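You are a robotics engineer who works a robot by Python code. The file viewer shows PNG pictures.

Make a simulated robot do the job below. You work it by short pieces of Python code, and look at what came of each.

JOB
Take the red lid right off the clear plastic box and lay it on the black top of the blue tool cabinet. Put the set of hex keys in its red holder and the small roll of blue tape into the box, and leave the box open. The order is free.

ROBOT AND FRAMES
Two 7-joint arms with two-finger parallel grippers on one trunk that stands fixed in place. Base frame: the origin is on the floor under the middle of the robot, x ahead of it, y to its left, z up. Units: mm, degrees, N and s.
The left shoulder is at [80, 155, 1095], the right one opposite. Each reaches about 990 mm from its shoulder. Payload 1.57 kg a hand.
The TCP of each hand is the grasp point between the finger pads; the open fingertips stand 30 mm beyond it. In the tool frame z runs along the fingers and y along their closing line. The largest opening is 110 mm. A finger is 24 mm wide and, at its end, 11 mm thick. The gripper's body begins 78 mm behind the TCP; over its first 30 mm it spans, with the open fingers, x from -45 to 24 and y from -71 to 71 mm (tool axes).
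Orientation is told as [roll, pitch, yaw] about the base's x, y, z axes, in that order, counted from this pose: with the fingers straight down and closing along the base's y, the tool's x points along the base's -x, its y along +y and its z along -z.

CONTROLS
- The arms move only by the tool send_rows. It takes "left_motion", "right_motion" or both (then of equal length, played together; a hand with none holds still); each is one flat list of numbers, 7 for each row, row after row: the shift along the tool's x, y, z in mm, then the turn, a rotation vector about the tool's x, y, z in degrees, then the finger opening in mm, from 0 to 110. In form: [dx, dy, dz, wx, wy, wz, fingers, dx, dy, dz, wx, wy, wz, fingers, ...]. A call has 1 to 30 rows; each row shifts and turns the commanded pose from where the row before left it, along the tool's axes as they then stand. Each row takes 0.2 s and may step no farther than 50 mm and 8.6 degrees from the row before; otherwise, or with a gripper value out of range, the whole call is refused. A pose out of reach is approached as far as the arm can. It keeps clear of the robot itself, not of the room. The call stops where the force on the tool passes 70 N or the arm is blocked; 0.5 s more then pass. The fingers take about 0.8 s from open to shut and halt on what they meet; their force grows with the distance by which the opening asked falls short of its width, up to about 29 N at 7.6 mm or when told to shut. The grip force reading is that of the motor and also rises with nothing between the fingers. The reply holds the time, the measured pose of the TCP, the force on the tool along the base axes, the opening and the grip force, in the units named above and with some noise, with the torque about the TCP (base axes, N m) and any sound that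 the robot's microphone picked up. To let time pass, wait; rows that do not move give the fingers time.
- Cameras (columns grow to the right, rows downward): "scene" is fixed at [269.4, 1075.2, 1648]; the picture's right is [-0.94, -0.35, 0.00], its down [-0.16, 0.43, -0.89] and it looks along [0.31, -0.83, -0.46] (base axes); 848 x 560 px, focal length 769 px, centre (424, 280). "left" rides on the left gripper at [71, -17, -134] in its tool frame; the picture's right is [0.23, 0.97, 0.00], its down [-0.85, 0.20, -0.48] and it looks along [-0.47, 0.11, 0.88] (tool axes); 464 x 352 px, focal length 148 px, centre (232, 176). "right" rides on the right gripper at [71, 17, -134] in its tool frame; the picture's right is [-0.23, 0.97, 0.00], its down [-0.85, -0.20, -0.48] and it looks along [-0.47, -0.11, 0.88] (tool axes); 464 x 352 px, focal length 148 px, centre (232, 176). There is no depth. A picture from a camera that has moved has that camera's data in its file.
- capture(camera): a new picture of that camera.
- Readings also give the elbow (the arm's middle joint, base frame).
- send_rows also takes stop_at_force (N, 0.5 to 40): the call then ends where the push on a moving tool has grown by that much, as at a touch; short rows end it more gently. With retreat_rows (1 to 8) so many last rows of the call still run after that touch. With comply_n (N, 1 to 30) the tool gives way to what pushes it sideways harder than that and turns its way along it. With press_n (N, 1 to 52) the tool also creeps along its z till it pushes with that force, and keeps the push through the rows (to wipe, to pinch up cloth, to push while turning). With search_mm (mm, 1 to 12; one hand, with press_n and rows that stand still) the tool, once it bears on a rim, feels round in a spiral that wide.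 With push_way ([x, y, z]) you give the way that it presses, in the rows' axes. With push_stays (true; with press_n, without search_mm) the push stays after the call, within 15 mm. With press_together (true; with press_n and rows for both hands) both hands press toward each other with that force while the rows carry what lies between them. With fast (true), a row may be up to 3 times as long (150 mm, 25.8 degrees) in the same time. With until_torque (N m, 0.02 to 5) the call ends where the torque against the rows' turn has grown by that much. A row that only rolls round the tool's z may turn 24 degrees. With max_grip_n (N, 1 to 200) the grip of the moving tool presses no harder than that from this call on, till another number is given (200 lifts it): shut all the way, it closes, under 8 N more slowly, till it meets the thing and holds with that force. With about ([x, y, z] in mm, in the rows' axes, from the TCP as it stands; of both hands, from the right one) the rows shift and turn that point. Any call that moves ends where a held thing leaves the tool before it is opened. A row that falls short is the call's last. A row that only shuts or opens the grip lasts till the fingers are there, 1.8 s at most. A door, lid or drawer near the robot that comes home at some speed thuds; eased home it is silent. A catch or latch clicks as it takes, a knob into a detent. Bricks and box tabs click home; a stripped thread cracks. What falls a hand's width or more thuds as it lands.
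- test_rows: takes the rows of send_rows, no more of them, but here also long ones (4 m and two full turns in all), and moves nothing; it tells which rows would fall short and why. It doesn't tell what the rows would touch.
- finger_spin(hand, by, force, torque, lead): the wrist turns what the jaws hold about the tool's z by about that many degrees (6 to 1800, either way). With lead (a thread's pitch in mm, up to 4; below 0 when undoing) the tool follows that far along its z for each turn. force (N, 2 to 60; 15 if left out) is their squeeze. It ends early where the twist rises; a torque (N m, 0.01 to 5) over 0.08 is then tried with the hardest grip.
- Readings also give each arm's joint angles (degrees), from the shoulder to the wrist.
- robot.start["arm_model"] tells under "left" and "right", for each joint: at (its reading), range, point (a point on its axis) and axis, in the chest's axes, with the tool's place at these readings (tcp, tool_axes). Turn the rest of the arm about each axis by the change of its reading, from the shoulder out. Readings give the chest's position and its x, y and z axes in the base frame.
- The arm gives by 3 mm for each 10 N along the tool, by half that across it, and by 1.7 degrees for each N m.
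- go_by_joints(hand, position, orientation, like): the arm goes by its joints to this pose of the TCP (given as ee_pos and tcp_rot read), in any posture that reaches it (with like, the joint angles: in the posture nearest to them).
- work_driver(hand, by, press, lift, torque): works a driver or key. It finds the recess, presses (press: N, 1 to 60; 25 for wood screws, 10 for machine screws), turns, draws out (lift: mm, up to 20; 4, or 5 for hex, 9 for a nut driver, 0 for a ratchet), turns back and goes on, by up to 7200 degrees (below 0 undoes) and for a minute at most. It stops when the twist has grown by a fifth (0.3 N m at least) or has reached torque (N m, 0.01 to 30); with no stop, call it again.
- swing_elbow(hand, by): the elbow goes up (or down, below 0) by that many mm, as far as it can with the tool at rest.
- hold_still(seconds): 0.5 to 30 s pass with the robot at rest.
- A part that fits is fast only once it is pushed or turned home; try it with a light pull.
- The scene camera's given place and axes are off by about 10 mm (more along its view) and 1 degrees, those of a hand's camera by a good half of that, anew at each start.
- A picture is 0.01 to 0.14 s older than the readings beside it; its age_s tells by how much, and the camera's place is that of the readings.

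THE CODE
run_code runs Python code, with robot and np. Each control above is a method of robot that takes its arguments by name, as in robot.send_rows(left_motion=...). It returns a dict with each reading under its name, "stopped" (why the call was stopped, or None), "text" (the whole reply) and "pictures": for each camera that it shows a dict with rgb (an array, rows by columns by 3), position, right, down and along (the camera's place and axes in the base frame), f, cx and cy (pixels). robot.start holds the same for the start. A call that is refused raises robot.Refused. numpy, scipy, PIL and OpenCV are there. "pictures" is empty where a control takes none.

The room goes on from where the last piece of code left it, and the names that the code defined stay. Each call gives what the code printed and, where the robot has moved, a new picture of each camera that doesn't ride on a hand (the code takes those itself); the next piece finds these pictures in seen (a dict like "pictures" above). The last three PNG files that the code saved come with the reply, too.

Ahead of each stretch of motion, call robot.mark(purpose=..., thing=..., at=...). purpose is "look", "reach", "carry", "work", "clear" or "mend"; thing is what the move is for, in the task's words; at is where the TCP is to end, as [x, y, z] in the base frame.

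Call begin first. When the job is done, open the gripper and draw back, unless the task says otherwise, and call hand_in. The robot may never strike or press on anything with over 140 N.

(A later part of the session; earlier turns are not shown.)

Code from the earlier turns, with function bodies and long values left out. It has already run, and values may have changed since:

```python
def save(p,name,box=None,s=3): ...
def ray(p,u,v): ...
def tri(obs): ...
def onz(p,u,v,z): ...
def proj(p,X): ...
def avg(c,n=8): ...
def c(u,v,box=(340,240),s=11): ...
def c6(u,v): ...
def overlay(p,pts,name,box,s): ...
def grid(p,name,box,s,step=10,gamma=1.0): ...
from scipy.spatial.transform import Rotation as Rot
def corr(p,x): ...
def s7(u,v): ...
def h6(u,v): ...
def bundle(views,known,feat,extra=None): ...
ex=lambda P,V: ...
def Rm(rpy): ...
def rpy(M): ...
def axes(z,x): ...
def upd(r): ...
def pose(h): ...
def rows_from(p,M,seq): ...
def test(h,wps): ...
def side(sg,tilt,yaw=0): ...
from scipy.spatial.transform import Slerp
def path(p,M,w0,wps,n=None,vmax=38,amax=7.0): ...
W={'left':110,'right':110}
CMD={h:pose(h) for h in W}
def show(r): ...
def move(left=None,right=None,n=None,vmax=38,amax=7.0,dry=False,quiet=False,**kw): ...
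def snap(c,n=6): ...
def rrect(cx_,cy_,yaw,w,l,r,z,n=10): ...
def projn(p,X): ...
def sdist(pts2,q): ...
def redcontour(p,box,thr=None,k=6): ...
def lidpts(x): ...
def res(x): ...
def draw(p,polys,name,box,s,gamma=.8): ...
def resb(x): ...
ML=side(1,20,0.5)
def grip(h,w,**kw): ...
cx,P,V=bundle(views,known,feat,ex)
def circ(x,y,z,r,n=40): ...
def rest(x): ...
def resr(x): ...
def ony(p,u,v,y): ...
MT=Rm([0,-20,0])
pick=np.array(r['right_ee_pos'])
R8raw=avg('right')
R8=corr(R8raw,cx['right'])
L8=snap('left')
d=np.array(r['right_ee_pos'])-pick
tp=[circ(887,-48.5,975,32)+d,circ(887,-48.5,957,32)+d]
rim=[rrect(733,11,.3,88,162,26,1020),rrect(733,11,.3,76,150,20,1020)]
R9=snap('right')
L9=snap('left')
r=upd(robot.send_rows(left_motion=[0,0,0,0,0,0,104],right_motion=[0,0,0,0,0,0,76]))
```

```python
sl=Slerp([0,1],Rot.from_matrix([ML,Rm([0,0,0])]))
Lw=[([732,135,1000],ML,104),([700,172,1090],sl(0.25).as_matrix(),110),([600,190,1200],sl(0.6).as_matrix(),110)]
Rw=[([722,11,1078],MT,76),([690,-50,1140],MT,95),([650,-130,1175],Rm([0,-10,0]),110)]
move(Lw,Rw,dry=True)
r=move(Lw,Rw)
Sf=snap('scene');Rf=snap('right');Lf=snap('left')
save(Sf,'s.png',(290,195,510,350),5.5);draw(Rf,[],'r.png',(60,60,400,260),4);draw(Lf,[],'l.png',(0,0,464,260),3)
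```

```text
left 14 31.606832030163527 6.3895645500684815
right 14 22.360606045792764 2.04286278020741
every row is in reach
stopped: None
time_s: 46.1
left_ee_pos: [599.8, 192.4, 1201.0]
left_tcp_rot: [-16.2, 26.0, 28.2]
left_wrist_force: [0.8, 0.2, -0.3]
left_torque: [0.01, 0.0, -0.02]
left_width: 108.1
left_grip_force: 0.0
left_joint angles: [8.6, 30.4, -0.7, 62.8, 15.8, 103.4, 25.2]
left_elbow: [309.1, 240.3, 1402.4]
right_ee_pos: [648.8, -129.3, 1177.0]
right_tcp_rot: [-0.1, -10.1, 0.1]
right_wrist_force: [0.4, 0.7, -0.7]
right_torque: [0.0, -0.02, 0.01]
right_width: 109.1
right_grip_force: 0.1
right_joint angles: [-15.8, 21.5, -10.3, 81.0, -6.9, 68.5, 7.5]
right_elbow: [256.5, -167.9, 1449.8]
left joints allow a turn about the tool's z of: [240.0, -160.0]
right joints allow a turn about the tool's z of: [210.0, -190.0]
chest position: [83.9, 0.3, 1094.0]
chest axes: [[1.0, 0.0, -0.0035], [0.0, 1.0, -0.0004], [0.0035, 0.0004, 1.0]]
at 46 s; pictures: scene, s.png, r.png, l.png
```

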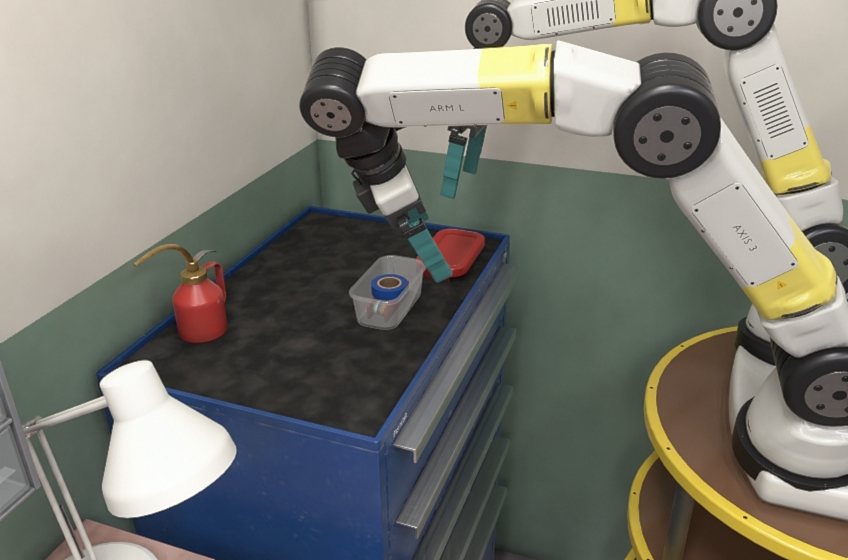

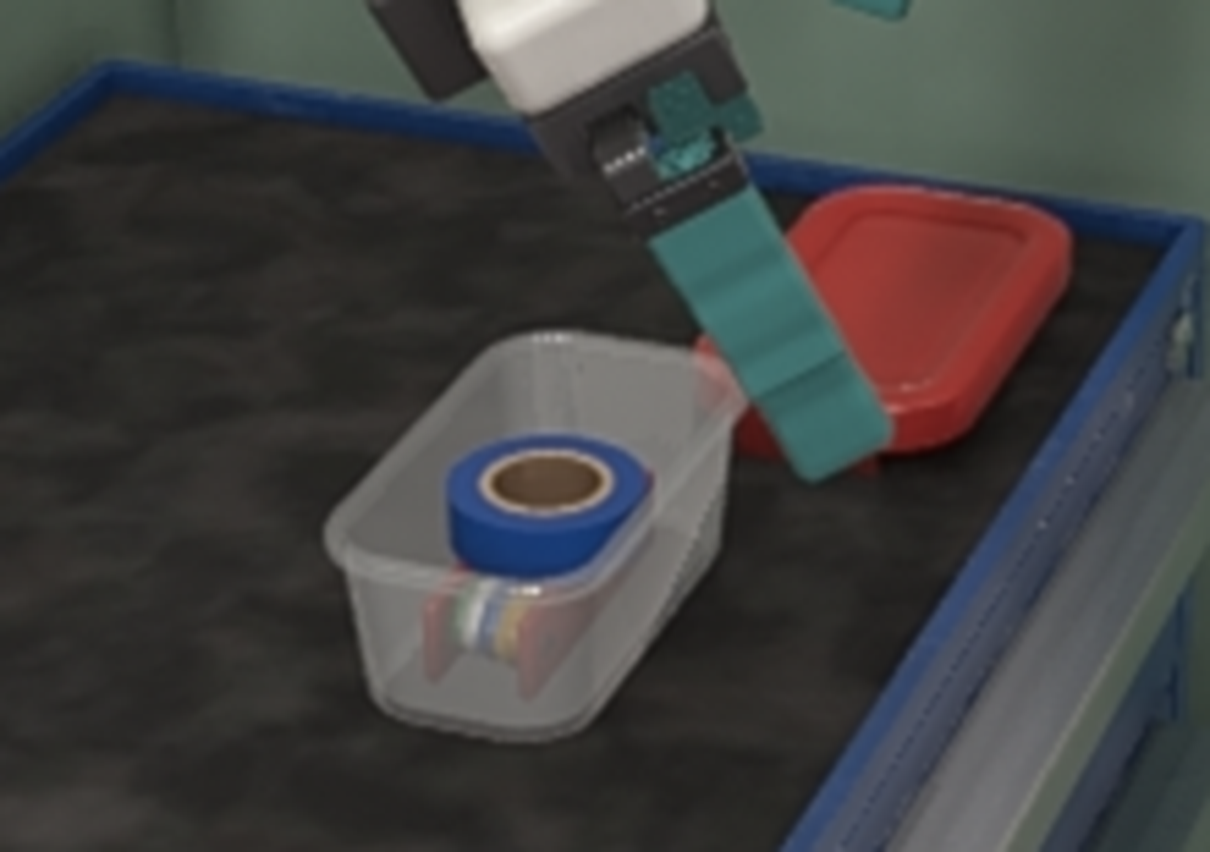

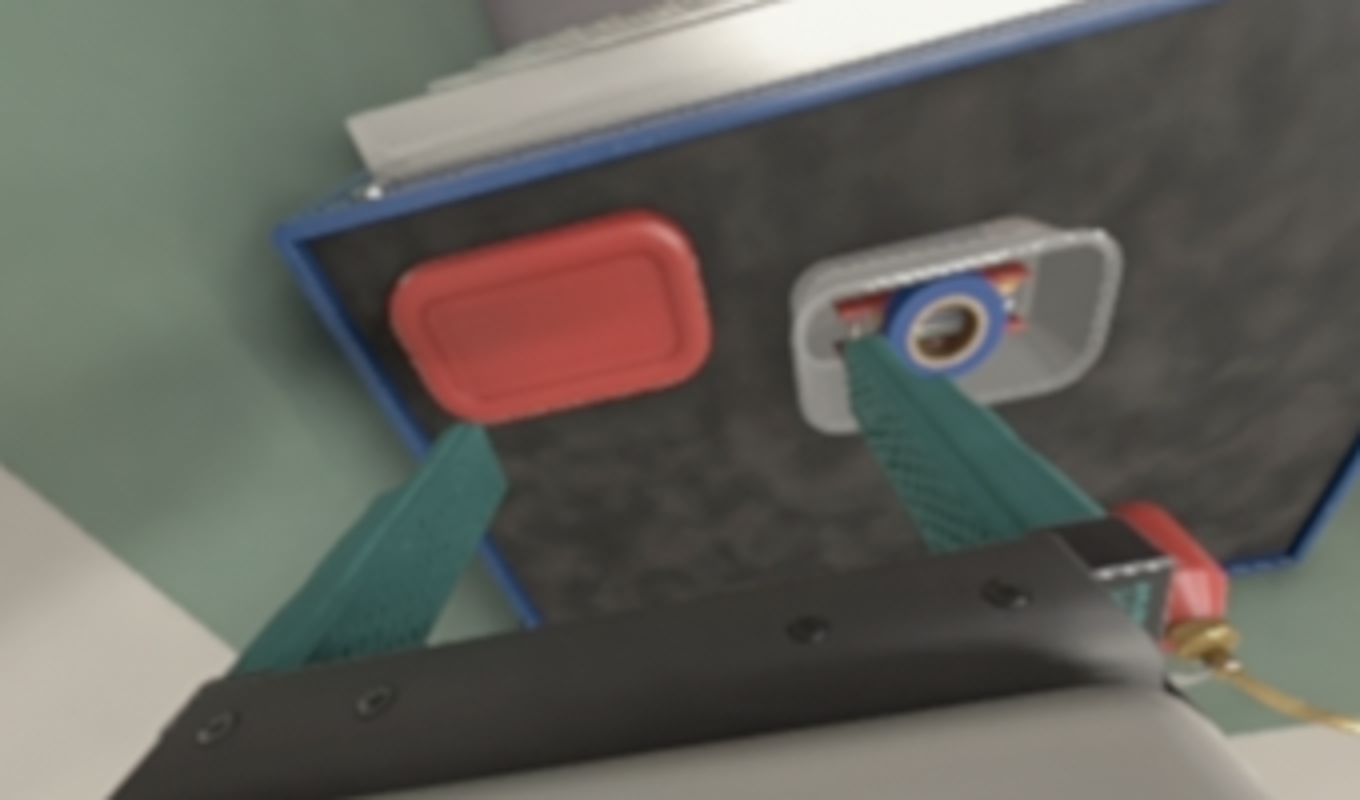

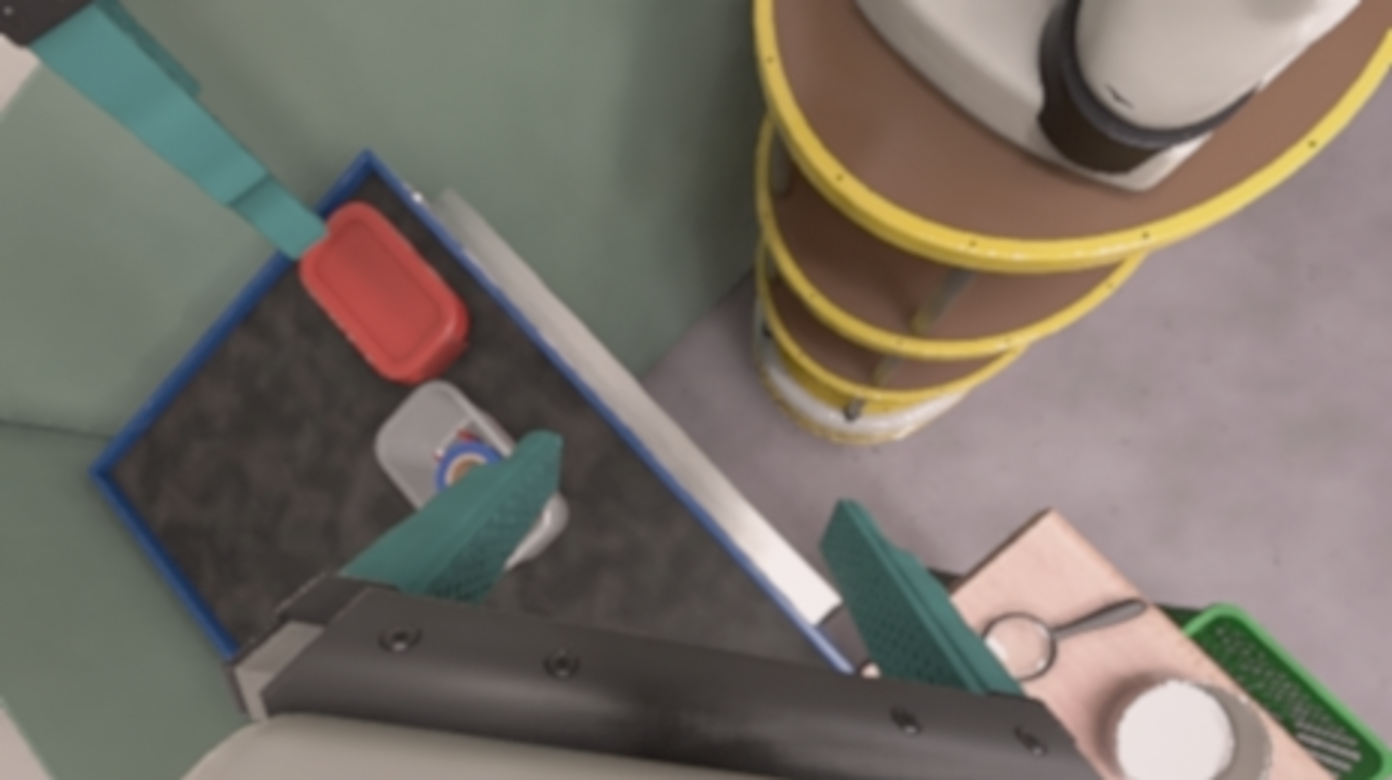

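Request:
hand_in()

```text
Handed in.
```

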